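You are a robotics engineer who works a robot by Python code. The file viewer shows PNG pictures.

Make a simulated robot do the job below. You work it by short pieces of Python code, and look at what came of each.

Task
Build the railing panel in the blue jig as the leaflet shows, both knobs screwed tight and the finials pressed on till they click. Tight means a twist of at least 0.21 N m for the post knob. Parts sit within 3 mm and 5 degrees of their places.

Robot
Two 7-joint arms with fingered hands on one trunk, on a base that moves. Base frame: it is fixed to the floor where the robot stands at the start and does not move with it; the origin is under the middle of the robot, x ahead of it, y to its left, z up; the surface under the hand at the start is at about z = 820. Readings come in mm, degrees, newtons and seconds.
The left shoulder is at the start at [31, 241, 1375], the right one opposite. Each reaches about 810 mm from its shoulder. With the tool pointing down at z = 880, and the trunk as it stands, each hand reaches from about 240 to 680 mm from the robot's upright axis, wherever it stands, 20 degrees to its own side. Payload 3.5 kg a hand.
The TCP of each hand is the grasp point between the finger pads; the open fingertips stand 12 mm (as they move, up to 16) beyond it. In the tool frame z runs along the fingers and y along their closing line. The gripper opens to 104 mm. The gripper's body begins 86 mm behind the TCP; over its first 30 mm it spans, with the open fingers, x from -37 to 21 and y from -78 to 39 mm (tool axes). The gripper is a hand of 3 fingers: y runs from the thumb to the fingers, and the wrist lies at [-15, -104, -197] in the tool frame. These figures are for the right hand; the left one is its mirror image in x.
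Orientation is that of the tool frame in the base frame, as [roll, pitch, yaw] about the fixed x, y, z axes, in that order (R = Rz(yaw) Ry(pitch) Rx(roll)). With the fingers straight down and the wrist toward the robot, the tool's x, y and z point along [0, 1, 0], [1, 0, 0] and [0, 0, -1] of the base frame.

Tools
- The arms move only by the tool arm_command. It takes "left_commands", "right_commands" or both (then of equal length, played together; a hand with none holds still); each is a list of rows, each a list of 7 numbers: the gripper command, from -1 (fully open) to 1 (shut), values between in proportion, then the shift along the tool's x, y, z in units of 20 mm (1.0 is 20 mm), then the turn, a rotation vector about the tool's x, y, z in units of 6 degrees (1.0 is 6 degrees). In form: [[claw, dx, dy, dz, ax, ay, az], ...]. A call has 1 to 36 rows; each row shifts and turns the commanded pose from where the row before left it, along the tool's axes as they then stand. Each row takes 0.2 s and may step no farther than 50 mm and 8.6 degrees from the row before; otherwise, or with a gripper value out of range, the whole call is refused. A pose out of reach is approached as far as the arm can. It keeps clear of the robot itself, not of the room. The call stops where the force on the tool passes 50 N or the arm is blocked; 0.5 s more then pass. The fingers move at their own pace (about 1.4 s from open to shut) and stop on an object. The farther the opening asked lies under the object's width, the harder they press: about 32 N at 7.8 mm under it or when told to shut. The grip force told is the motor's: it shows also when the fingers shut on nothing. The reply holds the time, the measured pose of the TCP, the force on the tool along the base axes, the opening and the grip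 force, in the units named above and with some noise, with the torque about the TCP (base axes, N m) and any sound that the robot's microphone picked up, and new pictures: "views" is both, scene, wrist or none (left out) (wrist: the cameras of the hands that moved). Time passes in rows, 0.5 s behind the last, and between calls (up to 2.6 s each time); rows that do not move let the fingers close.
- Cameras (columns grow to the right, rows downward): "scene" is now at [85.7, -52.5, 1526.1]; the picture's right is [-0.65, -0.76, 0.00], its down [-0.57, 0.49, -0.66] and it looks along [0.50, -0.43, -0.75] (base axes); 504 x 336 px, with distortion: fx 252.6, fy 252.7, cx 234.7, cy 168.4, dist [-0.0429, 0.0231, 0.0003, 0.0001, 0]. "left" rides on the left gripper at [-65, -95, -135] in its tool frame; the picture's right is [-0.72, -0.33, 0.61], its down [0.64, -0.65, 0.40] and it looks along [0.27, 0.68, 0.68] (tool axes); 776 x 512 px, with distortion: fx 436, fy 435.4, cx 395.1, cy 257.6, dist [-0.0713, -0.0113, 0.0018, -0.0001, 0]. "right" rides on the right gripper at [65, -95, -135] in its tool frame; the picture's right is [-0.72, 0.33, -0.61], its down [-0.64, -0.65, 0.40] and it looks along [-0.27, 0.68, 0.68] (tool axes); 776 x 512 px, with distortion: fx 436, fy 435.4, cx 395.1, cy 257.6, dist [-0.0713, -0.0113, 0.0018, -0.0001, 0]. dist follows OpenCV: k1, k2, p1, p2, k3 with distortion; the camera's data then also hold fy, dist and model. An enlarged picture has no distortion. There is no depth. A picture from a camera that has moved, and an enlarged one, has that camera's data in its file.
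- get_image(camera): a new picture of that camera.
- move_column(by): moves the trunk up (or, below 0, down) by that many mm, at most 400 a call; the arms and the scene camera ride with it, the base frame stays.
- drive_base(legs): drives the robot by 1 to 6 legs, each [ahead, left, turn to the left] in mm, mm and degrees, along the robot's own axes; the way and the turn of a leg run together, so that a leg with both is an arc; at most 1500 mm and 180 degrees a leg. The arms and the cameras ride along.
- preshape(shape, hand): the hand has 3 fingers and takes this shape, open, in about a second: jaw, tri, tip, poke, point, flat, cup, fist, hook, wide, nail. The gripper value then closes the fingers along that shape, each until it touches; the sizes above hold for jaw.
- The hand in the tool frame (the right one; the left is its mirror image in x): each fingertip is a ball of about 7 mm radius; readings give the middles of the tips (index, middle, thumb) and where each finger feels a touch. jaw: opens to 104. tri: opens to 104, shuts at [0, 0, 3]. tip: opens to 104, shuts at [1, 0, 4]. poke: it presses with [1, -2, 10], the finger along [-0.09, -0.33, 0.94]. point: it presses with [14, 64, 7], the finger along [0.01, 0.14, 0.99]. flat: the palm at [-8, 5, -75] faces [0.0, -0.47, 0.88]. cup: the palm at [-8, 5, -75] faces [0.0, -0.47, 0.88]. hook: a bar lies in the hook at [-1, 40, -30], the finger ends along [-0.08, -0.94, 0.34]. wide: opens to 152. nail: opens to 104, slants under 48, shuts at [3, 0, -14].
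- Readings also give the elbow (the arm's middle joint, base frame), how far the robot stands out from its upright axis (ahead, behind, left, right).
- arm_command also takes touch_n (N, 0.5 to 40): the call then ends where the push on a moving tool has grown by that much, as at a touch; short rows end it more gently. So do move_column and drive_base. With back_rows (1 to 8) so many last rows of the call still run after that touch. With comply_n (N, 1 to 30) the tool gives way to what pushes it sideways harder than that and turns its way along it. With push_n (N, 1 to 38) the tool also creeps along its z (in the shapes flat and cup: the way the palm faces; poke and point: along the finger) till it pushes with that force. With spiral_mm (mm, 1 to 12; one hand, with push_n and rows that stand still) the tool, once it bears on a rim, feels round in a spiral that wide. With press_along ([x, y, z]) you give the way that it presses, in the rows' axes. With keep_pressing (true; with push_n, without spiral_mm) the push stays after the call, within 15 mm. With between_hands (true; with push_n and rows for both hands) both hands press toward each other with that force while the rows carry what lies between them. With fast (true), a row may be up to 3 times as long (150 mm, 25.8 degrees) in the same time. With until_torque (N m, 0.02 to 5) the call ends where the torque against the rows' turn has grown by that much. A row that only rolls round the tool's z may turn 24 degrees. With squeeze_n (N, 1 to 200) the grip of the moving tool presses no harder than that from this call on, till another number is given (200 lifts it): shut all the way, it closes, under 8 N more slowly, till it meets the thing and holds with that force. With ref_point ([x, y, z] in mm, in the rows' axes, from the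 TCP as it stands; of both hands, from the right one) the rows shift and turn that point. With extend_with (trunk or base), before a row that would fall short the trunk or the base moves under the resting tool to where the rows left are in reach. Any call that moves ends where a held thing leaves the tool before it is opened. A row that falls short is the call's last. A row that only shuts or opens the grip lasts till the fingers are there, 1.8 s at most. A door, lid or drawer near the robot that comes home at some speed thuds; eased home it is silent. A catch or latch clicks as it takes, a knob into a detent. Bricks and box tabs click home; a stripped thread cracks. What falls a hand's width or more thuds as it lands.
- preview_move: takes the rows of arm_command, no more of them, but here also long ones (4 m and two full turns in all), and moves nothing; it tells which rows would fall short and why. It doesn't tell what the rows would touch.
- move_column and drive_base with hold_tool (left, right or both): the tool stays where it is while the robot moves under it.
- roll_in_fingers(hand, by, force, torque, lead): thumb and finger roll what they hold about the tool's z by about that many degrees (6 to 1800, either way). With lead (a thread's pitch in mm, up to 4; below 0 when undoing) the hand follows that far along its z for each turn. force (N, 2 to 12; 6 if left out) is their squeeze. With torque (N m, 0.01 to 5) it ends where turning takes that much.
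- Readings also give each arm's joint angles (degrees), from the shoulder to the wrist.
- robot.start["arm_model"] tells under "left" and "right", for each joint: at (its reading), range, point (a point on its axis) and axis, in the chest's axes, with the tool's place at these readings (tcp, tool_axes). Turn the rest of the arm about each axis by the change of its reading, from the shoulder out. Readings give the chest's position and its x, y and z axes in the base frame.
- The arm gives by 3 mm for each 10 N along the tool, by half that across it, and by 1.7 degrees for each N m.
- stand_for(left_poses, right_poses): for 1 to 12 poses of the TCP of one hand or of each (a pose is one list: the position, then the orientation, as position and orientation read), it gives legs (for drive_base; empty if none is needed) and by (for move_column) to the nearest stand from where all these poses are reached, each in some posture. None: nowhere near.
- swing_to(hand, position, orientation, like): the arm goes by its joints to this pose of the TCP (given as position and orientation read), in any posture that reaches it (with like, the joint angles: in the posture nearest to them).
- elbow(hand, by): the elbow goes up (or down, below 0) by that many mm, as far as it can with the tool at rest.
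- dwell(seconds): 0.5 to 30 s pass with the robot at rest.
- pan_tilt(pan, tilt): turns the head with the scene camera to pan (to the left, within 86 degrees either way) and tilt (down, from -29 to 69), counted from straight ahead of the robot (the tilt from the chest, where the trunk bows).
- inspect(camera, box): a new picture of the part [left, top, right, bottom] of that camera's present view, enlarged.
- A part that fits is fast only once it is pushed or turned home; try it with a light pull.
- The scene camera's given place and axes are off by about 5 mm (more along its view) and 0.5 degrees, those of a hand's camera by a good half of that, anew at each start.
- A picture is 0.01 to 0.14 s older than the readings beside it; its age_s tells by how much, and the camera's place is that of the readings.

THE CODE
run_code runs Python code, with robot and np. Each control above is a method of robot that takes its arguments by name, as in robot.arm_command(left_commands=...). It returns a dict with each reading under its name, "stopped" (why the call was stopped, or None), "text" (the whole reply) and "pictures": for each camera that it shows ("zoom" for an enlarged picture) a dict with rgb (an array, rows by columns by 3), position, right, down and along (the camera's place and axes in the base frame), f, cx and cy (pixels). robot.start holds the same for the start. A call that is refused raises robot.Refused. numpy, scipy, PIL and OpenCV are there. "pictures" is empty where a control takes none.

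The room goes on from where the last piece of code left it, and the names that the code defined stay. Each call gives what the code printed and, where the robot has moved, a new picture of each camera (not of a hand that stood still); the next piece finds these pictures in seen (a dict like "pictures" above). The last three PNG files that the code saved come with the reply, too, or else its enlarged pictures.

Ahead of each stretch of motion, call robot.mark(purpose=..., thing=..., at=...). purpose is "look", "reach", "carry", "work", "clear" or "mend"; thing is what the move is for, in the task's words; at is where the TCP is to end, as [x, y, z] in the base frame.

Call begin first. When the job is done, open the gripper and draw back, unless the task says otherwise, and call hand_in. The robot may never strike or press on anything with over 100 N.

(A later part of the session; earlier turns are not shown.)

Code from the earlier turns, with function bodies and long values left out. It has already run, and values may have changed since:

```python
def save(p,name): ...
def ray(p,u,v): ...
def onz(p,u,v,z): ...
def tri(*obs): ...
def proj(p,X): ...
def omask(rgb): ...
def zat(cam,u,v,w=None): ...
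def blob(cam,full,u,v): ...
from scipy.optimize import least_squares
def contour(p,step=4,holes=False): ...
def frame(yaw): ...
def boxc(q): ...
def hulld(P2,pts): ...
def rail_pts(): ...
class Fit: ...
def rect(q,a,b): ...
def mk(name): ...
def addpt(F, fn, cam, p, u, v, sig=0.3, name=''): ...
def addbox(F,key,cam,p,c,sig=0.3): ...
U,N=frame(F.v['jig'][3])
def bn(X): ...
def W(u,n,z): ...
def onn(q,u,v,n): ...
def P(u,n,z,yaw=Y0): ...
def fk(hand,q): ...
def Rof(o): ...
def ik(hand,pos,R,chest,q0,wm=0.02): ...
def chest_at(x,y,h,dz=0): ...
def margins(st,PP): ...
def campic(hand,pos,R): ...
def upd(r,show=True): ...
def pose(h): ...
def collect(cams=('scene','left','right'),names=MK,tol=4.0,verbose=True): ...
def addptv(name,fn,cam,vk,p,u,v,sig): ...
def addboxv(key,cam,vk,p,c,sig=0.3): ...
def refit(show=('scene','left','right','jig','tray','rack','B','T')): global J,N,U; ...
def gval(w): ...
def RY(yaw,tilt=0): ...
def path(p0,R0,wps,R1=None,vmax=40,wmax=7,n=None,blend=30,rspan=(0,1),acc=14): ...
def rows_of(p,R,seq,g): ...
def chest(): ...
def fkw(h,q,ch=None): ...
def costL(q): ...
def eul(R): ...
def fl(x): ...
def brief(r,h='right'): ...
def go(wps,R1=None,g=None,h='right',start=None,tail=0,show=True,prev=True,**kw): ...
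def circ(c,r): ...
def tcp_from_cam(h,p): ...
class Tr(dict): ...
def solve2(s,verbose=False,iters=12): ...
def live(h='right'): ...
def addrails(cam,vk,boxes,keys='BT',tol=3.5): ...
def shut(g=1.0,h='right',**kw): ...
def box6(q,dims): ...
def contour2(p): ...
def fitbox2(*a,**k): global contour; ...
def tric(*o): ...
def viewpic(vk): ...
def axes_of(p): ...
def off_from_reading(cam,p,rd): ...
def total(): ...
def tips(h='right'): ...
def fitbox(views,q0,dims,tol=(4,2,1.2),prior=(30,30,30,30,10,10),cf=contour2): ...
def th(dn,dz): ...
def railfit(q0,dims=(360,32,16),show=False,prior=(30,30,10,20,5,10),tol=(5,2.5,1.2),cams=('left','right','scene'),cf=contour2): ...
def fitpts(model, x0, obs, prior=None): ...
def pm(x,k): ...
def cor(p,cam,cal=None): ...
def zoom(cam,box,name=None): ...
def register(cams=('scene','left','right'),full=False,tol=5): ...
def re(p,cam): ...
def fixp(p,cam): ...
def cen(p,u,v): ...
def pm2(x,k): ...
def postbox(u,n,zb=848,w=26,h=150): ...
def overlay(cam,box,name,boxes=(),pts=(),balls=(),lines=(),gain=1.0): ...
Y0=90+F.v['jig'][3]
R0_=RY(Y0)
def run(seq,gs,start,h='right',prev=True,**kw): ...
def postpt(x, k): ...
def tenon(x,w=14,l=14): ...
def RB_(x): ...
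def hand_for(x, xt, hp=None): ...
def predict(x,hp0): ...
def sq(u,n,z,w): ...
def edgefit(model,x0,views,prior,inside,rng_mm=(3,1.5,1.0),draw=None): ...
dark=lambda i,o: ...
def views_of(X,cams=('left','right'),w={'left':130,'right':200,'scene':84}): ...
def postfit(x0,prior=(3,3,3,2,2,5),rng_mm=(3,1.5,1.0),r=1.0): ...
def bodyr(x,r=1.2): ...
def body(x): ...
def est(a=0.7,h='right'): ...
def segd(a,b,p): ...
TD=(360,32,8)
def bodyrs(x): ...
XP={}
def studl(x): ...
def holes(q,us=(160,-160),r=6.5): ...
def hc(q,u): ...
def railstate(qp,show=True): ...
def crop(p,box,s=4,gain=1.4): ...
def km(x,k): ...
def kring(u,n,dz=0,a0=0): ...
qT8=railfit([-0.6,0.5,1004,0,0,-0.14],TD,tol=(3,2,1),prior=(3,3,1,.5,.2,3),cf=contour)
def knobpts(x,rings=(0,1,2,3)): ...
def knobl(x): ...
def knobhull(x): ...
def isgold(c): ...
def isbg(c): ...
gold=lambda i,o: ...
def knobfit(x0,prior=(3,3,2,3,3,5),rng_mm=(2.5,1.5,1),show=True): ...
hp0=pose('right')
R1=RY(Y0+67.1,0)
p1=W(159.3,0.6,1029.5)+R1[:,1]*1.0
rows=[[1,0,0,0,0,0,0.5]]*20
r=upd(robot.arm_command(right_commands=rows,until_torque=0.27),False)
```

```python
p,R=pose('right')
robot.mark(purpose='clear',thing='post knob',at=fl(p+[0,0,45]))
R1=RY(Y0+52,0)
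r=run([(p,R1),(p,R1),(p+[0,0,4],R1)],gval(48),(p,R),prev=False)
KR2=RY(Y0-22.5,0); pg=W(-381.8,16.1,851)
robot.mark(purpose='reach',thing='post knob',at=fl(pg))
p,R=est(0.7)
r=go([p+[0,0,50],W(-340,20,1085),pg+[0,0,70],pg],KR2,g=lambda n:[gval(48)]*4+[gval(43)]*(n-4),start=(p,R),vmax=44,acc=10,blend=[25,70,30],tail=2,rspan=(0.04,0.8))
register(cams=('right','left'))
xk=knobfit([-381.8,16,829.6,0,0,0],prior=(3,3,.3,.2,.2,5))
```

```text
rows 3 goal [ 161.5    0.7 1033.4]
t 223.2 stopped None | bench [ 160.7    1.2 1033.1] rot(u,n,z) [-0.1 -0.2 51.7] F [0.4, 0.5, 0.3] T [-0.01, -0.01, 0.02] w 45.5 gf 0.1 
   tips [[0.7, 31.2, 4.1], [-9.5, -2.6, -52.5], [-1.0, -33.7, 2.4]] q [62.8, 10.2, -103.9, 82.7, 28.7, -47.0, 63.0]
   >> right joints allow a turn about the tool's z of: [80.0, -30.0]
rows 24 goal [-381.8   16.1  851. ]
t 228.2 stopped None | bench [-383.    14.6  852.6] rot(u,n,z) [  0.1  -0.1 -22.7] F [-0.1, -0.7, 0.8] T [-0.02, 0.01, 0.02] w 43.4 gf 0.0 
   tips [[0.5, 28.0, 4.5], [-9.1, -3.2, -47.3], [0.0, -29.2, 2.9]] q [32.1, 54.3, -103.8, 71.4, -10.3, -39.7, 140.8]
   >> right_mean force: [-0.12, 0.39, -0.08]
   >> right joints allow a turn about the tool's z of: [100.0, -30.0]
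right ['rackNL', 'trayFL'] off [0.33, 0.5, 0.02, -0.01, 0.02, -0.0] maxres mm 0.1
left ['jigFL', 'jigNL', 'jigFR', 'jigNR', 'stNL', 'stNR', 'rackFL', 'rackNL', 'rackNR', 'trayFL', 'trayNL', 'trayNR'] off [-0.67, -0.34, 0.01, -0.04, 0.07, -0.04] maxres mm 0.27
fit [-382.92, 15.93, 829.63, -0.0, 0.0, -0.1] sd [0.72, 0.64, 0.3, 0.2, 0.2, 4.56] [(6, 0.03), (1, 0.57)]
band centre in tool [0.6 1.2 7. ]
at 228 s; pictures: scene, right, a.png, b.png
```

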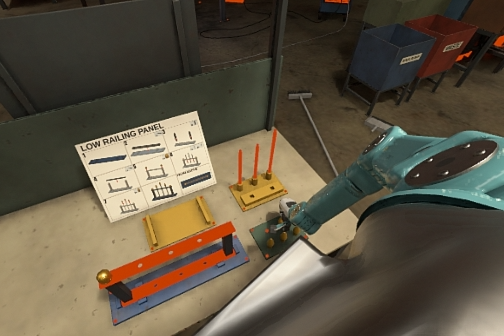

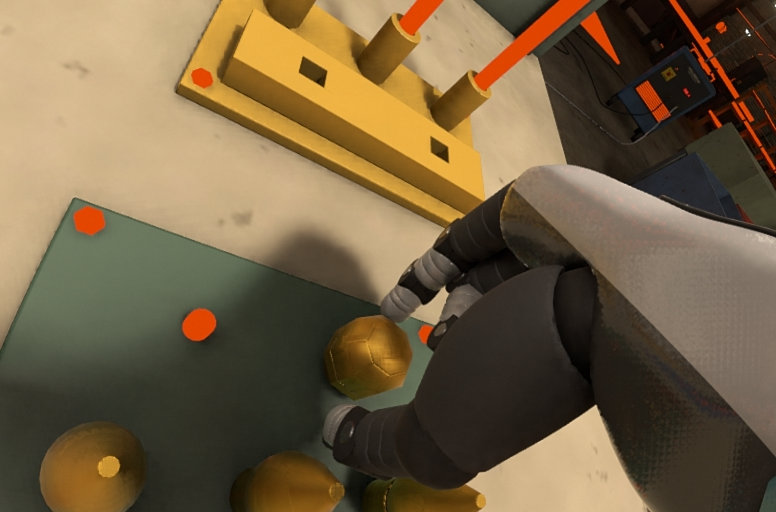

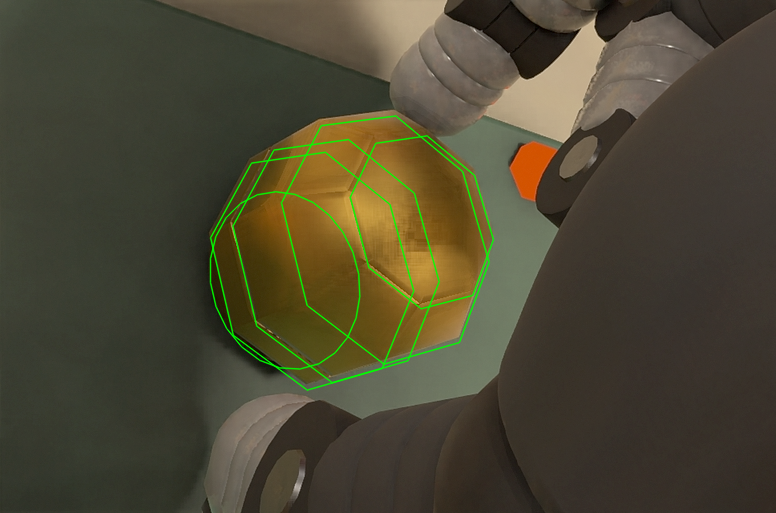

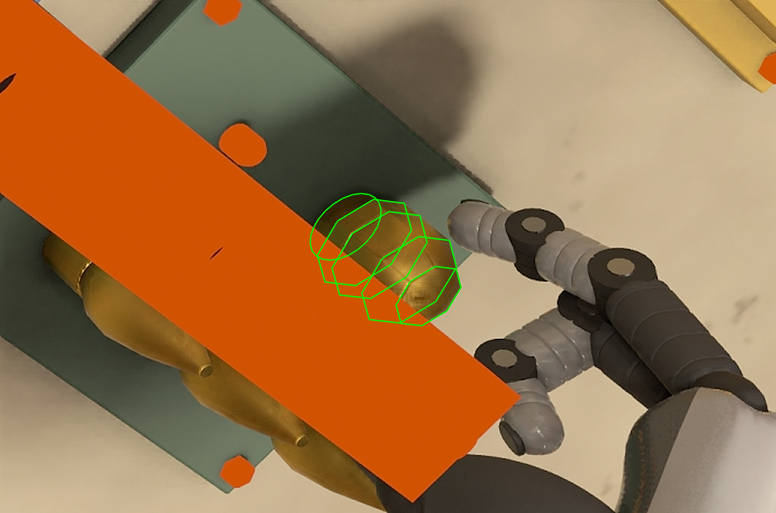

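```python
xk=np.array([-382.5,16.2,829.6,0,0,0]); p1=W(-382.5,16.2,850.8)+KR2[:,1]*0.8
run([(p1,KR2)],gval(38),est(0.7),prev=False)
shut(1.0,squeeze_n=10)
hp0=pose('right'); p,R=hp0
pt,Rt=hand_for(xk,[-160.8,-0.1,1025,0,0,45])
robot.mark(purpose='carry',thing='post knob',at=fl(pt-[0,0,12]))
r=go([p+[0,0,215],pt+[0,0,25],pt],Rt,start=est(0.6),vmax=36,acc=7,blend=[90,20],tail=2,rspan=(0.15,0.85))
xk2=predict(xk,hp0); print(xk2)
register()
x0=XP['R']; vw=views_of([postpt(x0,(0,0,20)),postpt(x0,(0,0,115))],cams=('scene','right'))
XP['R']=edgefit(bodyrs,x0,vw,(.3,.3,.2,1,1,1),dark,(2.5,1.5,1)); print('stud top',bn(postpt(XP['R'],(0,0,168))))
xk3=knobfit(xk2,prior=(3,3,2,2,2,5))
overlay('right',[200,280,470,500],'c.png',[body(XP['R']),box6(qT8,TD)],gain=1.5);
```

```text
rows 1 goal [-382.8   16.9  850.8]
t 228.8 stopped None | bench [-382.5   17.1  850.1] rot(u,n,z) [  0.1   0.  -22.7] F [0.5, -0.3, -0.7] T [0.01, 0.01, -0.01] w 37.1 gf 0.0 
   tips [[1.4, 22.6, 3.1], [-9.5, -4.2, -47.8], [-0.1, -24.5, 2.1]] q [33.0, 53.3, -105.5, 69.9, -10.2, -39.1, 141.9]
   >> right joints allow a turn about the tool's z of: [100.0, -30.0]
t 230.0 stopped None | bench [-383.3   17.4  850.9] rot(u,n,z) [  0.1  -0.1 -22.7] F [-1.0, -0.8, 0.5] T [0.01, -0.01, -0.02] w 25.4 gf 10.2 
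   tips [[1.0, 18.5, 4.1], [-8.5, -3.2, -48.9], [-0.4, -19.9, 2.8]] q [33.0, 53.3, -105.5, 69.7, -10.2, -39.0, 142.0]
   >> right_mean force: [-0.02, 0.05, 0.47]
   >> right_touch: [[1.2, 14.9, 4.2], -, [0.5, -15.7, 2.5]]
   >> right joints allow a turn about the tool's z of: [100.0, -30.0]
rows 19 goal [-160.5    1.3 1046.3]
t 233.9 stopped None | bench [-158.9    0.7 1045. ] rot(u,n,z) [ 0.1 -0.2 22.3] F [0.5, -0.4, -1.2] T [-0.01, -0.04, 0.02] w 24.1 gf 9.9 
   tips [[-0.1, 18.9, 3.6], [-9.1, -3.0, -59.2], [-0.4, -19.9, 2.8]] q [54.1, 63.9, -103.1, 122.3, 5.9, -53.1, 86.6]
   >> right_mean force: [-0.01, 0.06, -1.66]
   >> right_touch: [[-0.2, 14.7, 4.5], -, [0.6, -15.0, 2.4]]
   >> right joints allow a turn about the tool's z of: [110.0, -50.0]
[-159.2   -0.7 1023.7    0.    -0.1   45. ]
scene ['jigNL', 'stNL', 'stNR'] off [0.03, -0.0, 0.01, 0.0, 0.0, 0.01] maxres mm 0.1
left ['jigFL', 'jigNL', 'jigFR', 'jigNR', 'stNL', 'stNR', 'rackFL', 'rackNL', 'rackNR', 'trayFL', 'trayNL', 'trayFR', 'trayNR'] off [-0.69, -0.3, 0.04, -0.05, 0.08, -0.03] maxres mm 0.27
right ['jigFL', 'jigFR'] off [0.77, -0.06, -0.54, 0.06, -0.01, -0.13] maxres mm 0.16
fit [-160.7, 0.18, 850.09, -0.19, -0.04, 0.08] sd [0.08, 0.1, 0.19, 0.4, 0.17, 0.43] [(21, 0.23), (21, 0.03), (74, 0.05), (77, 0.02)]
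stud top [-160.6   -0.4 1018.1]
fit [-158.59, -0.79, 1025.82, 0.05, 0.64, 45.08] sd [0.56, 0.39, 0.28, 1.46, 1.39, 2.15] [(28, 0.12), (30, 0.05)]
band centre in tool [ 0.7 -1.2  3.2]
at 234 s; pictures: scene, right, a.png, b.png, c.png
```

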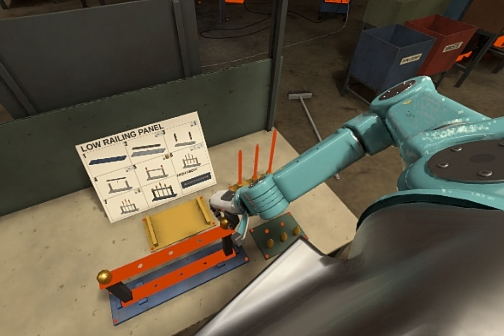

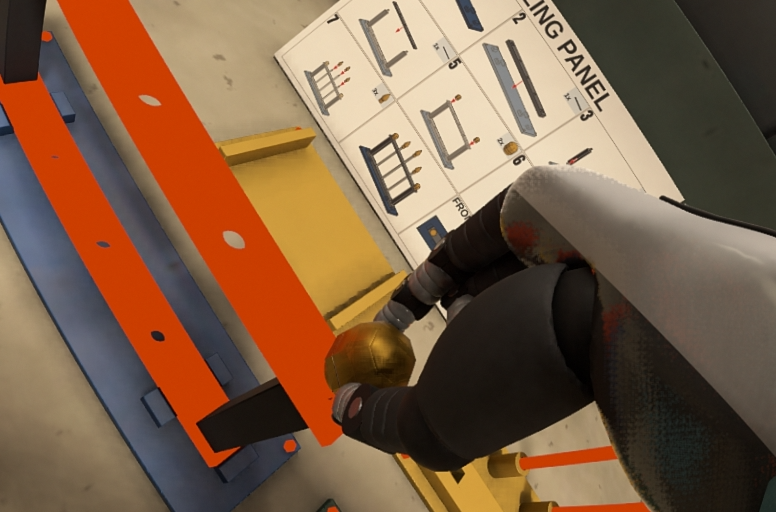

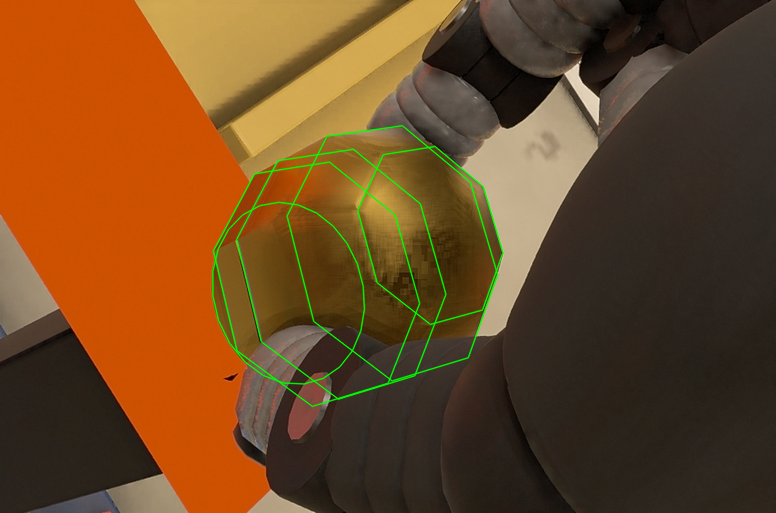

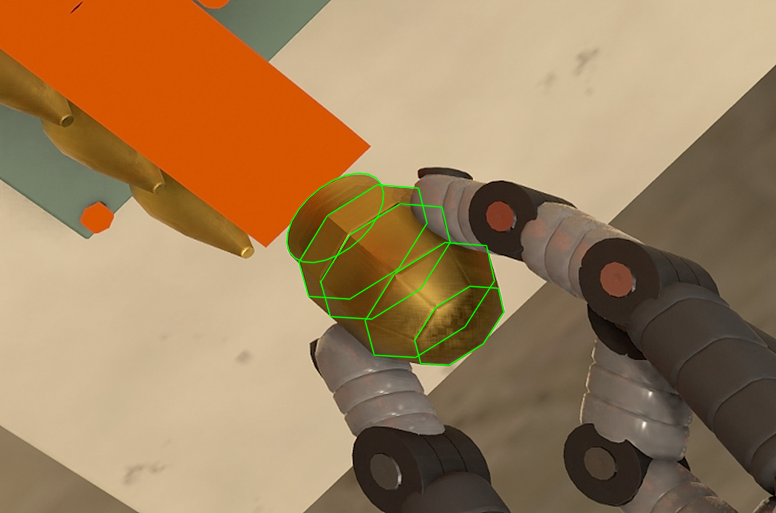

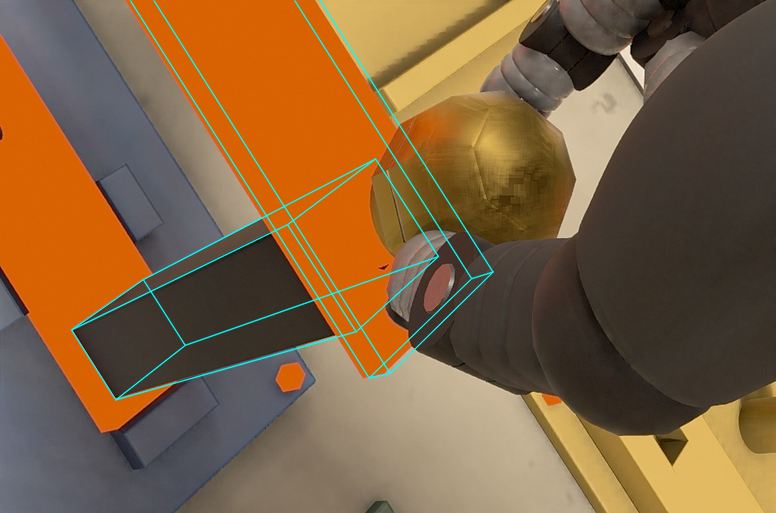

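```python
hp0=pose('right'); p,R=hp0; d=-U*1.3+N*0.6
seq=[(p+d*0.6-[0,0,1.5],R),(p+d-[0,0,4],R)]+[(p+d-[0,0,z],R) for z in (6,8,10,12,14,16,18)]
r=run(seq,1.0,hp0,prev=False,touch_n=3.5)
xk2=predict(xk3,hp0); print(xk2)
register(cams=('left','right')); xk4=knobfit(xk2,prior=(3,3,2,2,2,5))
```

```text
rows 9 goal [-160.2    1.3 1027. ]
t 236.2 stopped stopped in row 9 (right hand): the force on the tool changed by as much as was asked; the commanded pose now lies on the row's line, as far along as the tool got | bench [-160.4    1.6 1034.1] rot(u,n,z) [-0.  -0.2 22.3] F [1.2, 0.0, -0.7] T [-0.03, -0.04, -0.01] w 24.3 gf 10.1 
   tips [[-0.1, 18.9, 3.6], [-9.1, -3.0, -59.2], [-0.4, -19.9, 2.8]] q [52.3, 63.0, -102.9, 120.0, 4.1, -51.8, 87.6]
   >> right_touch: [[-0.5, 15.5, 3.7], -, [0.0, -14.6, 2.9]]
   >> right joints allow a turn about the tool's z of: [110.0, -50.0]
   >> stopped in row 9 (right hand): the force on the tool changed by as much as was asked; the commanded pose now lies on the row's line, as far along as the tool got
[-160.1    0.1 1014.9   -0.     0.6   45.1]
left ['jigFL', 'jigNL', 'jigFR', 'jigNR', 'stNL', 'stNR', 'rackFL', 'rackNL', 'rackNR', 'trayFL', 'trayNL', 'trayFR', 'trayNR'] off [-0.69, -0.39, 0.04, -0.05, 0.08, -0.03] maxres mm 0.27
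right ['jigFL', 'jigFR'] off [-0.07, 0.41, -0.16, -0.01, -0.02, -0.1] maxres mm 0.05
fit [-160.43, 0.24, 1013.82, -0.48, -0.18, 45.82] sd [0.54, 0.34, 0.25, 1.41, 1.35, 1.93] [(28, 0.04), (26, 0.05)]
band centre in tool [ 0.5 -1.4  4.3]
at 236 s; pictures: scene, right, a.png, b.png
```

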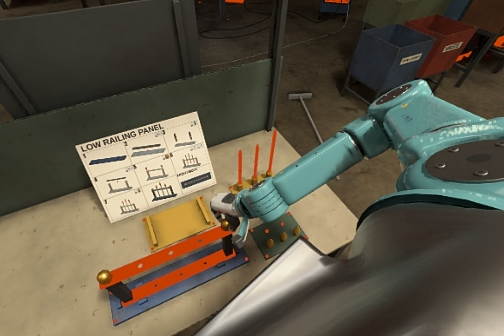

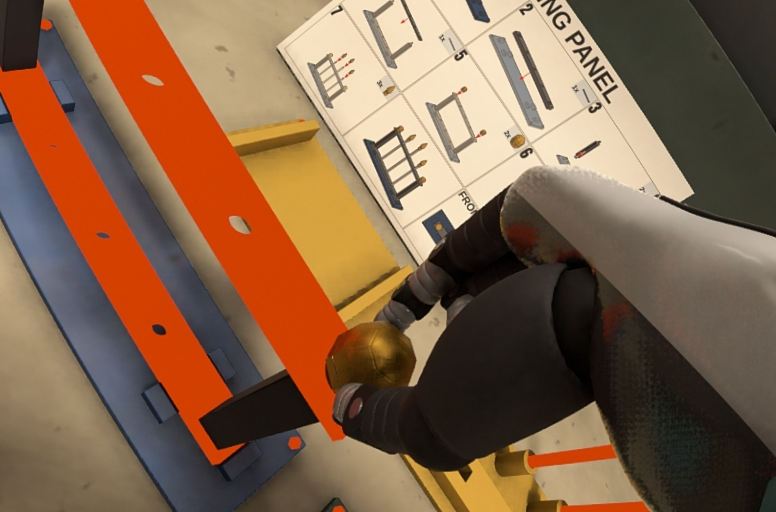

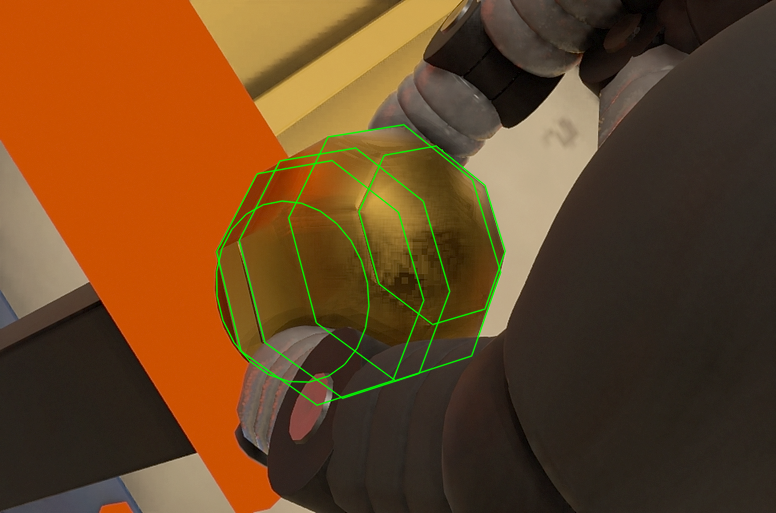

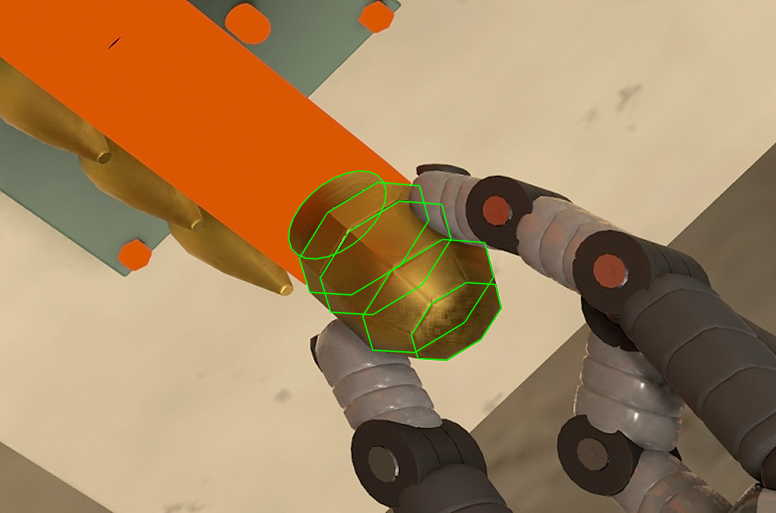

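```python
robot.mark(purpose='work',thing='post knob',at=fl(pose('right')[0]-[0,0,5]))
r=upd(robot.roll_in_fingers(hand='right',by=1000,force=6,lead=1.75),False); brief(r)
register(cams=('left','right')); xk5=knobfit([-160.6,0.1,1009,0,0,0],prior=(1,1,3,1,1,25))
```

```text
t 285.8 stopped None | bench [-159.5    2.  1028.4] rot(u,n,z) [ 0.1 -0.2 22.3] F [0.9, 0.4, 0.8] T [-0.01, -0.01, 0.0] w 26.8 gf 0.0 
   tips [[9.9, 21.0, 4.0], [-9.3, -3.5, -50.4], [-10.1, -22.0, 2.7]] q [51.6, 62.5, -102.8, 119.1, 3.4, -51.4, 88.0]
   >> fingers rolled: 1002.0
   >> strokes: 25
left ['jigFL', 'jigNL', 'jigFR', 'jigNR', 'stNL', 'stNR', 'rackFL', 'rackNL', 'rackNR', 'trayFL', 'trayNL', 'trayFR', 'trayNR'] off [-0.65, -0.39, 0.04, -0.04, 0.08, -0.04] maxres mm 0.26
right ['jigFL', 'jigFR'] off [0.04, 0.58, -1.01, -0.02, -0.03, -0.02] maxres mm 0.07
fit [-160.27, 0.08, 1008.84, 0.13, -0.06, 8.42] sd [0.34, 0.26, 0.17, 0.79, 0.84, 1.44] [(24, 0.06), (35, 0.02)]
band centre in tool [ 0.  -2.1  3.6]
at 286 s; pictures: scene, right, a.png, b.png
```

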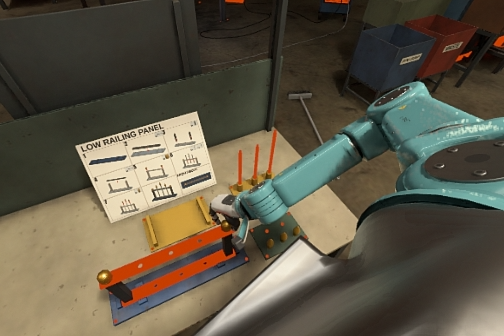

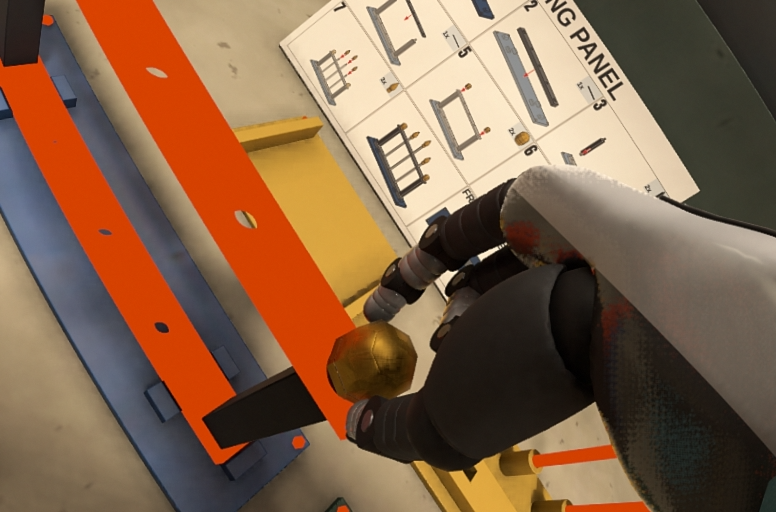

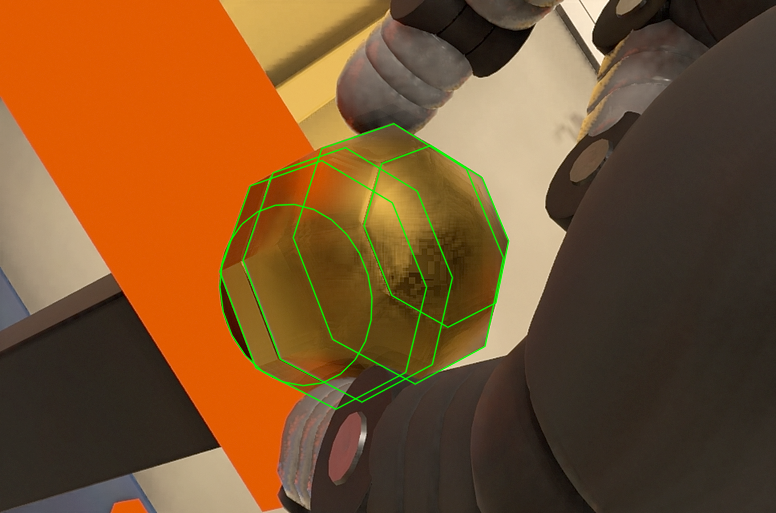

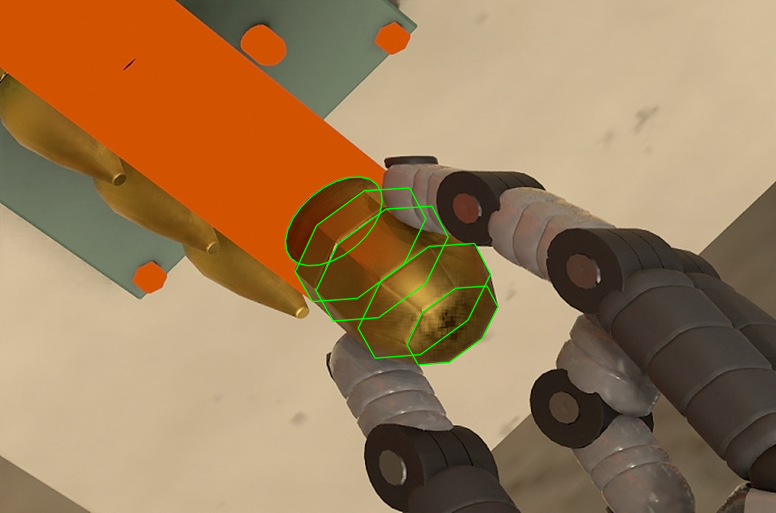

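```python
hp0=pose('right'); R1=RY(Y0+31,0); p1=W(-160.5,0.1,1029.2)+R1[:,1]*1.2
r=go([p1],R1,g=gval(38),start=hp0,vmax=5,acc=3,wmax=5,tail=2)
shut(1.0,squeeze_n=30)
rows=[[1,0,0,0,0,0,0.6]]*28
print(robot.preview_move(right_commands=rows)['text'])
r=upd(robot.arm_command(right_commands=rows,until_torque=0.27),False); brief(r)
register(cams=('left','right')); p,R=pose('right'); yw=eul(R)[2]-Y0
xk5=knobfit([-160.5,0.1,1008.5,0,0,yw-22.5+8],prior=(1,1,3,1,1,25))
```

```text
rows 4 goal [-159.9    1.1 1029.2]
t 286.9 stopped None | bench [-160.3    0.4 1029.8] rot(u,n,z) [ 0.   0.1 31.3] F [-0.6, 1.0, -0.2] T [0.0, -0.02, 0.0] w 35.6 gf 0.0 
   tips [[0.6, 25.9, 3.1], [-8.5, -4.3, -46.8], [0.1, -27.8, 3.3]] q [53.5, 64.5, -104.5, 117.9, 4.3, -42.5, 80.4]
   >> right_mean force: [-0.14, -0.34, 0.06]
   >> right joints allow a turn about the tool's z of: [120.0, -40.0]
t 288.4 stopped None | bench [-160.3   -0.  1029.4] rot(u,n,z) [-0.1  0.1 31.3] F [1.7, 1.6, -1.0] T [-0.02, -0.03, -0.02] w 22.3 gf 29.7 
   tips [[-0.5, 18.9, 3.6], [-8.7, -3.6, -54.5], [-0.1, -17.9, 3.7]] q [53.4, 64.5, -104.4, 117.9, 4.1, -42.5, 80.6]
   >> right_mean force: [0.23, 0.4, 0.02]
   >> right_touch: [[0.9, 15.7, 4.1], -, [0.3, -14.3, 2.8]]
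   >> right joints allow a turn about the tool's z of: [120.0, -40.0]
every row is in reach
right fingertips at the last pose, as now bent (base frame): [[393.0, -341.0, 1025.0], [382.0, -320.0, 1083.0], [389.0, -304.0, 1026.0]]
t 293.7 stopped stopped in row 19 (right hand): the torque grew by the amount asked; the commanded pose is now the measured one | bench [-160.4    2.  1029.8] rot(u,n,z) [ -0.3   0.6 -31.4] F [1.4, 0.7, -0.2] T [-0.01, -0.02, 0.28] w 21.1 gf 30.2 
   tips [[-0.5, 18.9, 3.6], [-8.9, -1.4, -58.8], [-2.5, -17.8, 2.1]] q [41.7, 46.4, -88.7, 115.9, 12.5, -95.7, 124.1]
   >> right_touch: [[-0.5, 15.2, 4.3], -, [-2.1, -13.3, 3.0]]
   >> right joints allow a turn about the tool's z of: [60.0, -110.0]
   >> stopped in row 19 (right hand): the torque grew by the amount asked; the commanded pose is now the measured one
left ['jigFL', 'jigNL', 'jigFR', 'stNL', 'stNR', 'rackFL', 'rackNL', 'rackNR', 'trayFL', 'trayNL', 'trayFR', 'trayNR'] off [-0.59, -0.35, 0.02, -0.05, 0.07, -0.04] maxres mm 0.25
right ['jigNR', 'stNR', 'rackFL', 'rackNL', 'trayNR'] off [-0.33, 2.24, -0.02, 0.0, -0.06, -0.08] maxres mm 0.18
fit [-160.81, -1.0, 1008.67, 0.11, 0.19, -46.66] sd [0.39, 0.31, 0.33, 0.86, 0.75, 1.6] [(21, 0.3), (44, 0.03)]
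band centre in tool [-2.  -2.3  5.1]
at 294 s; pictures: scene, right, a.png, b.png
```

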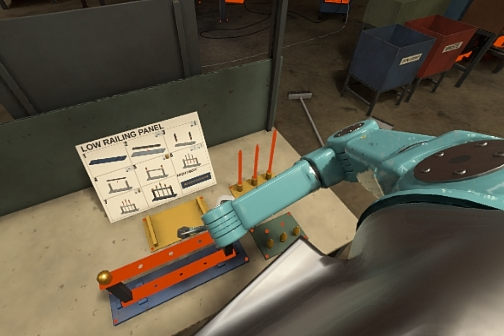

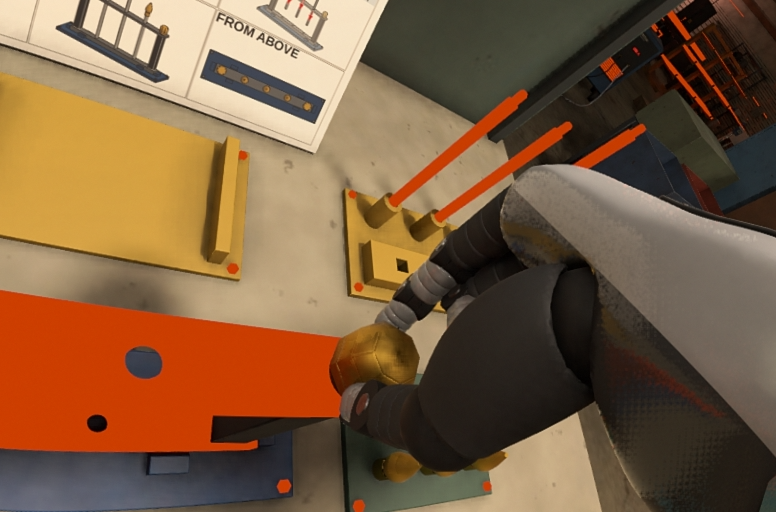

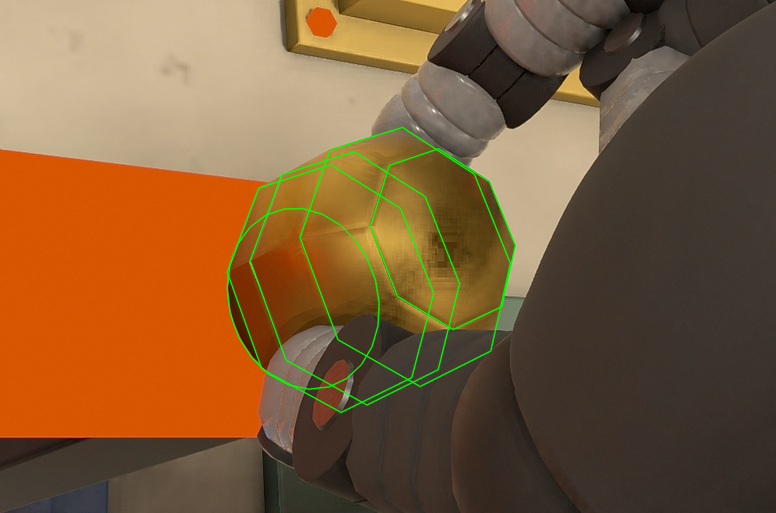

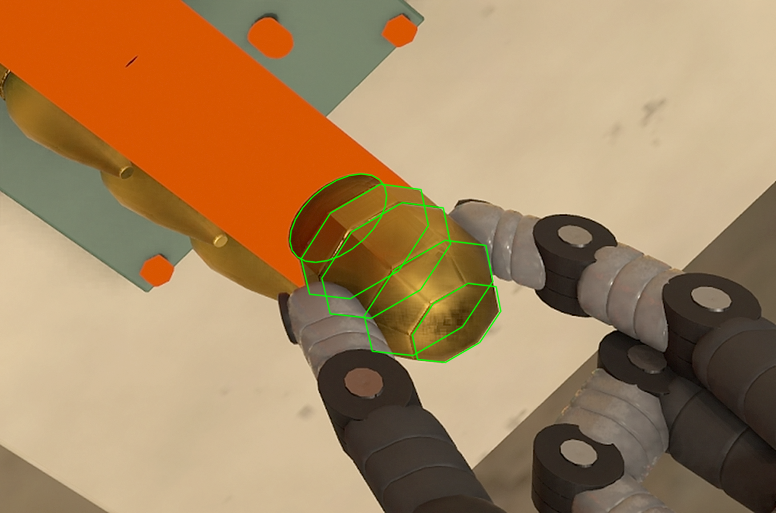

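```python
r=upd(robot.arm_command(right_commands=[[1,0,0,0,0,0,0.35],[1,0,0,0,0,0,0]]),False); brief(r)
register()
def cyl(p0,p1,r,m=16):
    a=(p1-p0)/np.linalg.norm(p1-p0); e1=np.cross(a,U); e1/=np.linalg.norm(e1); e2=np.cross(a,e1)
    return np.array([p+r*(e1*np.cos(t)+e2*np.sin(t)) for p in(p0,p1) for t in np.linspace(0,2*np.pi,m,endpoint=False)])
def linefit(x0,z0,z1,views,r=6,tol=(3,1.5,0.8),prior=(3,3,3,3),quiet=False):
    # x=(u0,n0,u1,n1) axis at heights z0,z1 ; uses side edges of the orange outline
    data=[]
    for cam,p in views:
        cs=contour(p,step=3)+contour(p,step=3,holes=True)
        if not cs: continue
        q=cor(p,cam); pts=np.concatenate(cs); D_=q['along']+np.outer((pts[:,0]-q['cx'])/q['f'],q['right'])+np.outer((pts[:,1]-q['cy'])/q['f'],q['down'])
        data.append((cam,q['position'],D_/np.linalg.norm(D_,axis=1,keepdims=True)))
    def res(x,o,D_):
        a,b=W(x[0],x[1],z0),W(x[2],x[3],z1); ax=(b-a)/np.linalg.norm(b-a); n_=np.cross(D_,ax); nn=np.linalg.norm(n_,axis=1); n_/=nn[:,None]
        s=n_@(a-o); t=np.einsum('ij,ij->i',np.cross(D_,n_),(a-o)[None]*np.ones((len(D_),1)))/nn
        return np.abs(s)-r,t,np.sign(s)
    x=np.array(x0,float); Ln=z1-z0
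    for t_ in tol:
        sel=[]
        for cam,o,D_ in data:
            e,t,sg=res(x,o,D_); sel.append((np.abs(e)<t_)&(t>0)&(t<Ln))
        def f(x):
            e=np.concatenate([res(x,o,D_[s])[0] for (c,o,D_),s in zip(data,sel)]); return np.r_[e/np.sqrt(1+(e/(t_/3))**2)**.8/1.0,(x-x0)/np.array(prior)]
        S_=least_squares(f,x); x=S_.x
    sd=np.sqrt(np.diag(np.linalg.pinv(S_.jac.T@S_.jac))); info=[]
    for (c,o,D_),s in zip(data,sel):
        if s.sum():
            e,t,sg=res(x,o,D_[s]); info.append((c,int((sg>0).sum()),int((sg<0).sum()),round(float(np.median(e)),2),int(z0+t.min()),int(z0+t.max())))
    if not quiet: print('line',np.round(x,2).tolist(),'sd',np.round(sd,2).tolist(),info)
    return x
vw=[('right',zoom('right',[380,70,680,240])),('scene',zoom('scene',[220,120,310,190]))]
BR=[linefit([u,222,u,222],880,z,vw) for u,z in ((-314.5,1030),(-380,1030),(-445.5,1070))]
def barl(x,z0,z1,zs,zt):
    at=lambda z: W(*(np.array(x[:2])+(np.array(x[2:])-x[:2])*(z-z0)/(z1-z0)),z)
    return [circ(at(zs),6),circ(at(zt-2),4),circ(at(zt),2.3)]
overlay('right',[480,75,660,170],'a.png',lines=barl(BR[0],880,1030,1034.7,1048)+barl(BR[1],880,1030,1034.7,1048)+barl(BR[2],880,1070,1074.7,1088));
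```

```text
t 294.2 stopped None | bench [-160.4    1.8 1029.8] rot(u,n,z) [ -0.3   0.6 -33.2] F [1.4, 2.4, 0.0] T [0.03, -0.05, 0.37] w 21.1 gf 30.3 
   tips [[-0.5, 18.9, 3.6], [-8.9, -1.4, -58.8], [-2.5, -17.8, 2.1]] q [41.4, 45.8, -88.0, 115.5, 13.1, -96.9, 125.3]
   >> right_touch: [[-1.2, 14.5, 4.3], -, [-2.5, -14.3, 3.2]]
   >> right joints allow a turn about the tool's z of: [60.0, -110.0]
scene ['jigNL', 'stNL'] off [0.04, -0.05, -0.05, 0.01, 0.0, -0.0] maxres mm 0.04
left ['jigFL', 'jigNL', 'jigFR', 'stNL', 'stNR', 'rackFL', 'rackNL', 'rackNR', 'trayFL', 'trayNL', 'trayFR', 'trayNR'] off [-0.61, -0.43, 0.0, -0.06, 0.07, -0.04] maxres mm 0.28
right ['jigNR', 'stNR', 'rackFL', 'rackNL', 'trayNL', 'trayNR'] off [-0.44, 2.28, 0.05, -0.0, -0.05, -0.05] maxres mm 0.15
line [-314.56, 222.86, -314.65, 222.86] sd [0.8, 0.95, 0.83, 0.91] [('right', 88, 91, -0.15, 880, 1029), ('scene', 43, 43, -0.27, 882, 1028)]
line [-380.54, 222.54, -380.39, 222.52] sd [0.84, 0.84, 0.8, 0.73] [('right', 90, 91, -0.14, 880, 1029), ('scene', 44, 43, -0.24, 880, 1029)]
line [-446.26, 222.34, -446.44, 222.46] sd [1.29, 1.55, 0.74, 0.6] [('right', 57, 47, 0.03, 994, 1069), ('scene', 57, 57, -0.22, 882, 1069)]
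at 294 s; pictures: scene, a.png
```

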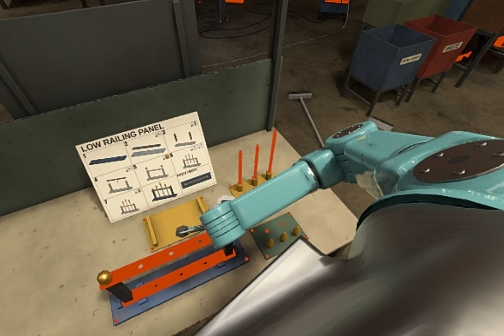

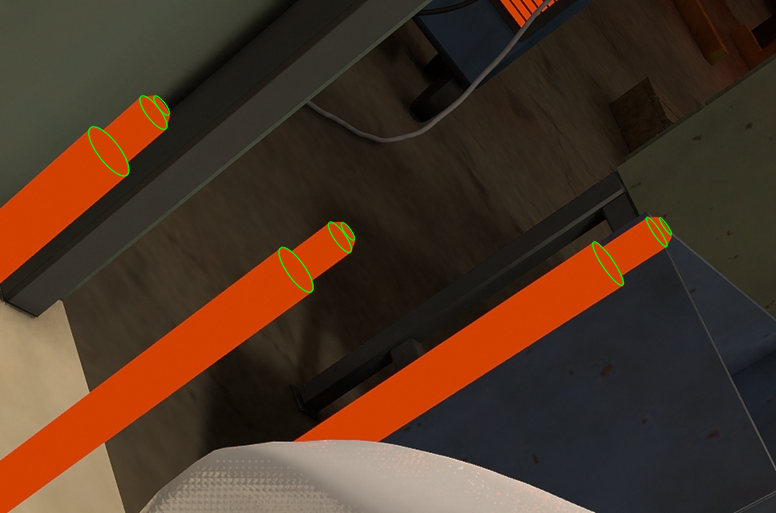

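```python
cp,cR=chest()
def best_ik(pos,R,dz):
    out=[]
    for q0 in ([40,40,-70,100,10,-70,80],[90,20,-90,110,50,-90,100]):
        q,e,m=ik('right',pos,R,(cp+[0,0,dz],cR),q0); out.append((m if e<0.5 else -e,q))
    return max(out,key=lambda x:x[0])
for dz in (0,60):
  for yw in (-15,0,15,30,45):
    res=[best_ik(W(*x),RY(Y0+yw),dz) for x in [(-314.6,222.7,1025),(-446.4,222.4,1060),(-446.4,222.4,1110),(80,0,1220),(80,0,1035),(-80,0,1220),(-80,0,1035),(0,0,1250),(0,0,1065),(-298,-36,860),(-402,-36,860)]]
    print(dz,yw,[int(m) for m,q in res],res[3][1],res[5][1])
```

```text
0 -15 [65, 58, 66, 17, 19, 8, 22, 16, 16, 54, 39] [  94.5    6.8 -107.1  107.1   61.1  -97.6  132.1] [  95.    38.  -111.2  135.3   50.6  -98.3  129.8]
0 0 [64, 52, 62, 21, 26, 5, 28, 15, 23, 56, 38] [  91.3   12.7 -104.4  112.9   52.2  -93.8  118.4] [  86.5   46.3 -103.1  138.7   41.2  -94.2  109.9]
0 15 [59, 42, 53, 24, 36, 3, 26, 12, 30, 60, 15] [ 83.4  19.5 -96.9 117.   43.3 -90.7  99.7] [ 49.4  50.1 -63.1 140.1  31.9 -96.3  74. ]
0 30 [49, 17, 38, 24, 44, 4, 27, 11, 29, 66, 59] [ 82.1  24.9 -95.5 119.   42.1 -80.5  84.3] [ 55.9  57.9 -69.2 139.3  38.8 -79.5  62.8]
0 45 [34, -19, -5, 25, 45, 7, 29, 12, 30, 69, 51] [ 67.4  28.8 -79.2 118.9  41.1 -78.2  57.4] [ 47.6  60.1 -58.5 136.5  47.4 -70.7  41.1]
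60 -15 [50, 42, 56, 14, 27, 13, 30, 14, 22, 48, 33] [  80.5    7.6 -104.8  103.1   47.7 -100.3  128.9] [  77.5   39.  -106.   130.6   36.2 -100.7  125.3]
60 0 [48, 33, 50, 19, 32, 10, 39, 18, 32, 47, 17] [  76.8   13.5 -101.5  108.8   38.6  -95.9  113.9] [  40.5   43.5  -66.7  133.8   17.1 -102.2   85.2]
60 15 [40, -3, 39, 26, 37, 8, 38, 15, 40, 50, -15] [ 73.5  19.3 -98.3 112.8  33.  -88.4  98.2] [ 43.1  50.6 -69.2 135.1  21.5 -87.9  75.1]
60 30 [24, -21, -2, 29, 41, 9, 39, 14, 39, 3, 24] [ 62.5  24.8 -86.2 114.9  28.1 -82.6  74.7] [ 34.2  53.3 -57.7 134.4  26.8 -76.9  55. ]
60 45 [-13, -40, -22, 29, 44, 12, 41, 16, 41, 44, -8] [ 65.2  29.  -87.8 114.7  34.  -69.8  60.9] [ 44.1  59.9 -67.4 131.7  37.2 -61.7  43.1]
at 294 s; pictures: none, as the robot has not moved
```

```python
p,R=pose('right')
robot.mark(purpose='clear',thing='post knob',at=fl(p+[0,0,55]))
R1=RY(Y0-30,0)
s=[(p,R1),(p,R1),(p+[0,0,4],R1)]+path(p+[0,0,4],R1,[p+[0,0,45],W(-200,60,1095)],RY(Y0-15),vmax=30,acc=10,blend=25)
r=run(s,gval(48),(p,R))
robot.mark(purpose='reach',thing='short bar',at=fl(W(-312,222.7,1028)))
r=upd(robot.preshape(shape='tri',hand='right'),False); brief(r)
pg=W(-312.3,222.7,1029)
r=go([pg+[0,0,62],pg+[0,0,36]],R0_,g=gval(32),start=est(0.7),vmax=36,acc=10,blend=20,tail=2)
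```

```text
rows 9 goal [-200.   60. 1095.]
t 296.4 stopped None | bench [-200.5   58.7 1092.6] rot(u,n,z) [  0.4  -0.1 -15.9] F [-0.4, 0.4, -0.4] T [0.03, 0.0, -0.02] w 48.2 gf 0.0 
   tips [[0.4, 31.4, 4.2], [-9.2, -3.5, -47.9], [-0.1, -31.6, 3.9]] q [51.5, 61.5, -86.0, 121.0, 20.6, -79.9, 102.7]
   >> right joints allow a turn about the tool's z of: [90.0, -60.0]
t 297.3 stopped None | bench [-200.2   58.5 1092.6] rot(u,n,z) [  0.2   0.  -15.9] F [0.3, 0.3, -0.7] T [0.01, 0.03, 0.02] w 98.1 gf 0.1 
   tips [[7.6, 58.1, 3.1], [-9.7, 55.6, 3.6], [0.2, -59.0, 1.5]] q [51.4, 61.5, -86.0, 121.1, 20.5, -80.0, 102.8]
rows 12 goal [-312.3  222.7 1065. ]
t 299.9 stopped None | bench [-313.9  221.9 1064.5] rot(u,n,z) [ 0.1 -0.   0.1] F [-0.1, 0.4, -0.3] T [0.04, -0.02, 0.0] w 31.5 gf 0.1 
   tips [[7.8, 21.3, 3.4], [-9.0, 22.9, 5.0], [0.7, -23.9, 2.5]] q [58.7, 60.1, -86.9, 74.8, 46.8, -34.4, 54.9]
   >> right_mean force: [0.09, 0.37, 0.15]
   >> right joints allow a turn about the tool's z of: [90.0, -10.0]
at 300 s; pictures: scene, right
```

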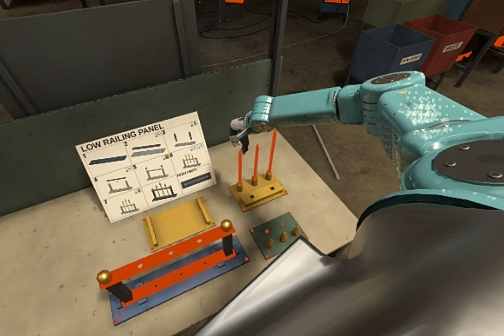

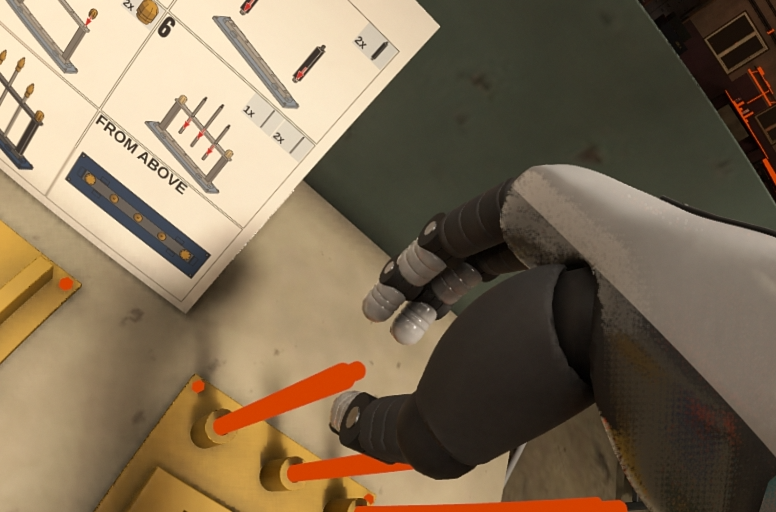

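```python
pg=W(-314.3,221.6,1030)
r=go([pg],R0_,start=est(0.6),vmax=12,acc=8,prev=False)
shut(1.0,squeeze_n=8)
hpb=pose('right'); p,R=hpb; print('bar in tool',R.T@(W(-314.6,222.7,p[2]-3.5)-p))
robot.mark(purpose='carry',thing='short bar',at=fl(W(79,0,1034)))
r=go([p+[0,0,62]],start=est(0.5),vmax=18,acc=5,tail=1)
register()
vw=[('right',zoom('right',[190,330,400,470])),('scene',zoom('scene',[215,120,305,190])),('left',zoom('left',[690,270,776,370]))]
xb=linefit([-314.6,222.7,-314.6,222.7],905,1080,vw)
overlay('right',[190,280,470,470],'a.png',lines=[[W(xb[0],xb[1],905),W(xb[2],xb[3],1080)]],balls=[(t,7) for t in tips()],gain=1.3)
overlay('left',[690,270,776,340],'b.png',lines=[[W(xb[0],xb[1],905),W(xb[2],xb[3],1080)]],gain=1.3);
```

```text
rows 5 goal [-314.3  221.6 1030. ]
t 301.2 stopped None | bench [-313.1  221.2 1030.2] rot(u,n,z) [0.  0.2 0. ] F [-0.5, 0.7, -0.3] T [0.01, -0.02, -0.04] w 31.5 gf 0.0 
   tips [[8.9, 23.3, 4.2], [-9.0, 22.9, 5.0], [0.7, -23.9, 2.5]] q [55.2, 56.4, -86.7, 68.5, 45.2, -30.1, 55.6]
   >> right joints allow a turn about the tool's z of: [90.0, -10.0]
t 302.8 stopped None | bench [-313.4  221.1 1029.7] rot(u,n,z) [0.  0.1 0. ] F [0.1, 0.5, -0.1] T [0.05, -0.01, 0.01] w 2.6 gf 8.4 
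   tips [[9.0, 5.2, 4.0], [-9.2, 8.3, 4.3], [0.5, -11.1, 2.2]] q [55.1, 56.4, -86.7, 68.4, 45.1, -30.1, 55.6]
   >> right_mean force: [0.0, -0.19, -0.01]
   >> right_touch: [[4.0, 2.0, 4.6], [-6.3, 4.8, 3.7], [-0.7, -5.8, 3.6]]
   >> right joints allow a turn about the tool's z of: [90.0, -10.0]
bar in tool [-1.2  1.6  3.5]
rows 7 goal [-313.4  221.1 1091.7]
t 304.6 stopped None | bench [-314.7  219.6 1092.9] rot(u,n,z) [0.  0.1 0. ] F [-0.7, 0.5, -2.9] T [0.0, -0.03, -0.02] w 3.8 gf 8.0 
   tips [[9.0, 5.2, 4.0], [-9.2, 8.3, 4.3], [0.5, -11.1, 2.2]] q [61.3, 62.8, -86.7, 79.1, 48.4, -37.5, 53.9]
   >> right_touch: [[3.3, 3.3, 3.7], [-5.7, 4.4, 4.2], [-0.8, -6.2, 3.1]]
   >> right joints allow a turn about the tool's z of: [100.0, -10.0]
scene ['jigNL', 'jigFR', 'stNL', 'stNR'] off [0.04, -0.05, -0.09, 0.01, -0.0, -0.0] maxres mm 0.12
left ['jigFL', 'jigNL', 'jigFR', 'jigNR', 'stNL', 'stNR', 'rackFL', 'rackNL', 'rackNR', 'trayFL', 'trayNL', 'trayFR', 'trayNR'] off [-0.69, -0.33, 0.04, -0.04, 0.08, -0.03] maxres mm 0.27
right ['rackFL'] off [-0.08, -0.4, 0.06, 0.03, -0.0, 0.02] maxres mm 0.04
line [-312.67, 215.26, -314.73, 219.89] sd [0.24, 0.23, 0.29, 0.36] [('right', 170, 150, -0.01, 905, 1079), ('scene', 55, 37, -0.02, 905, 1078), ('left', 129, 0, -0.01, 905, 1025)]
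at 305 s; pictures: scene, right, a.png, b.png
```

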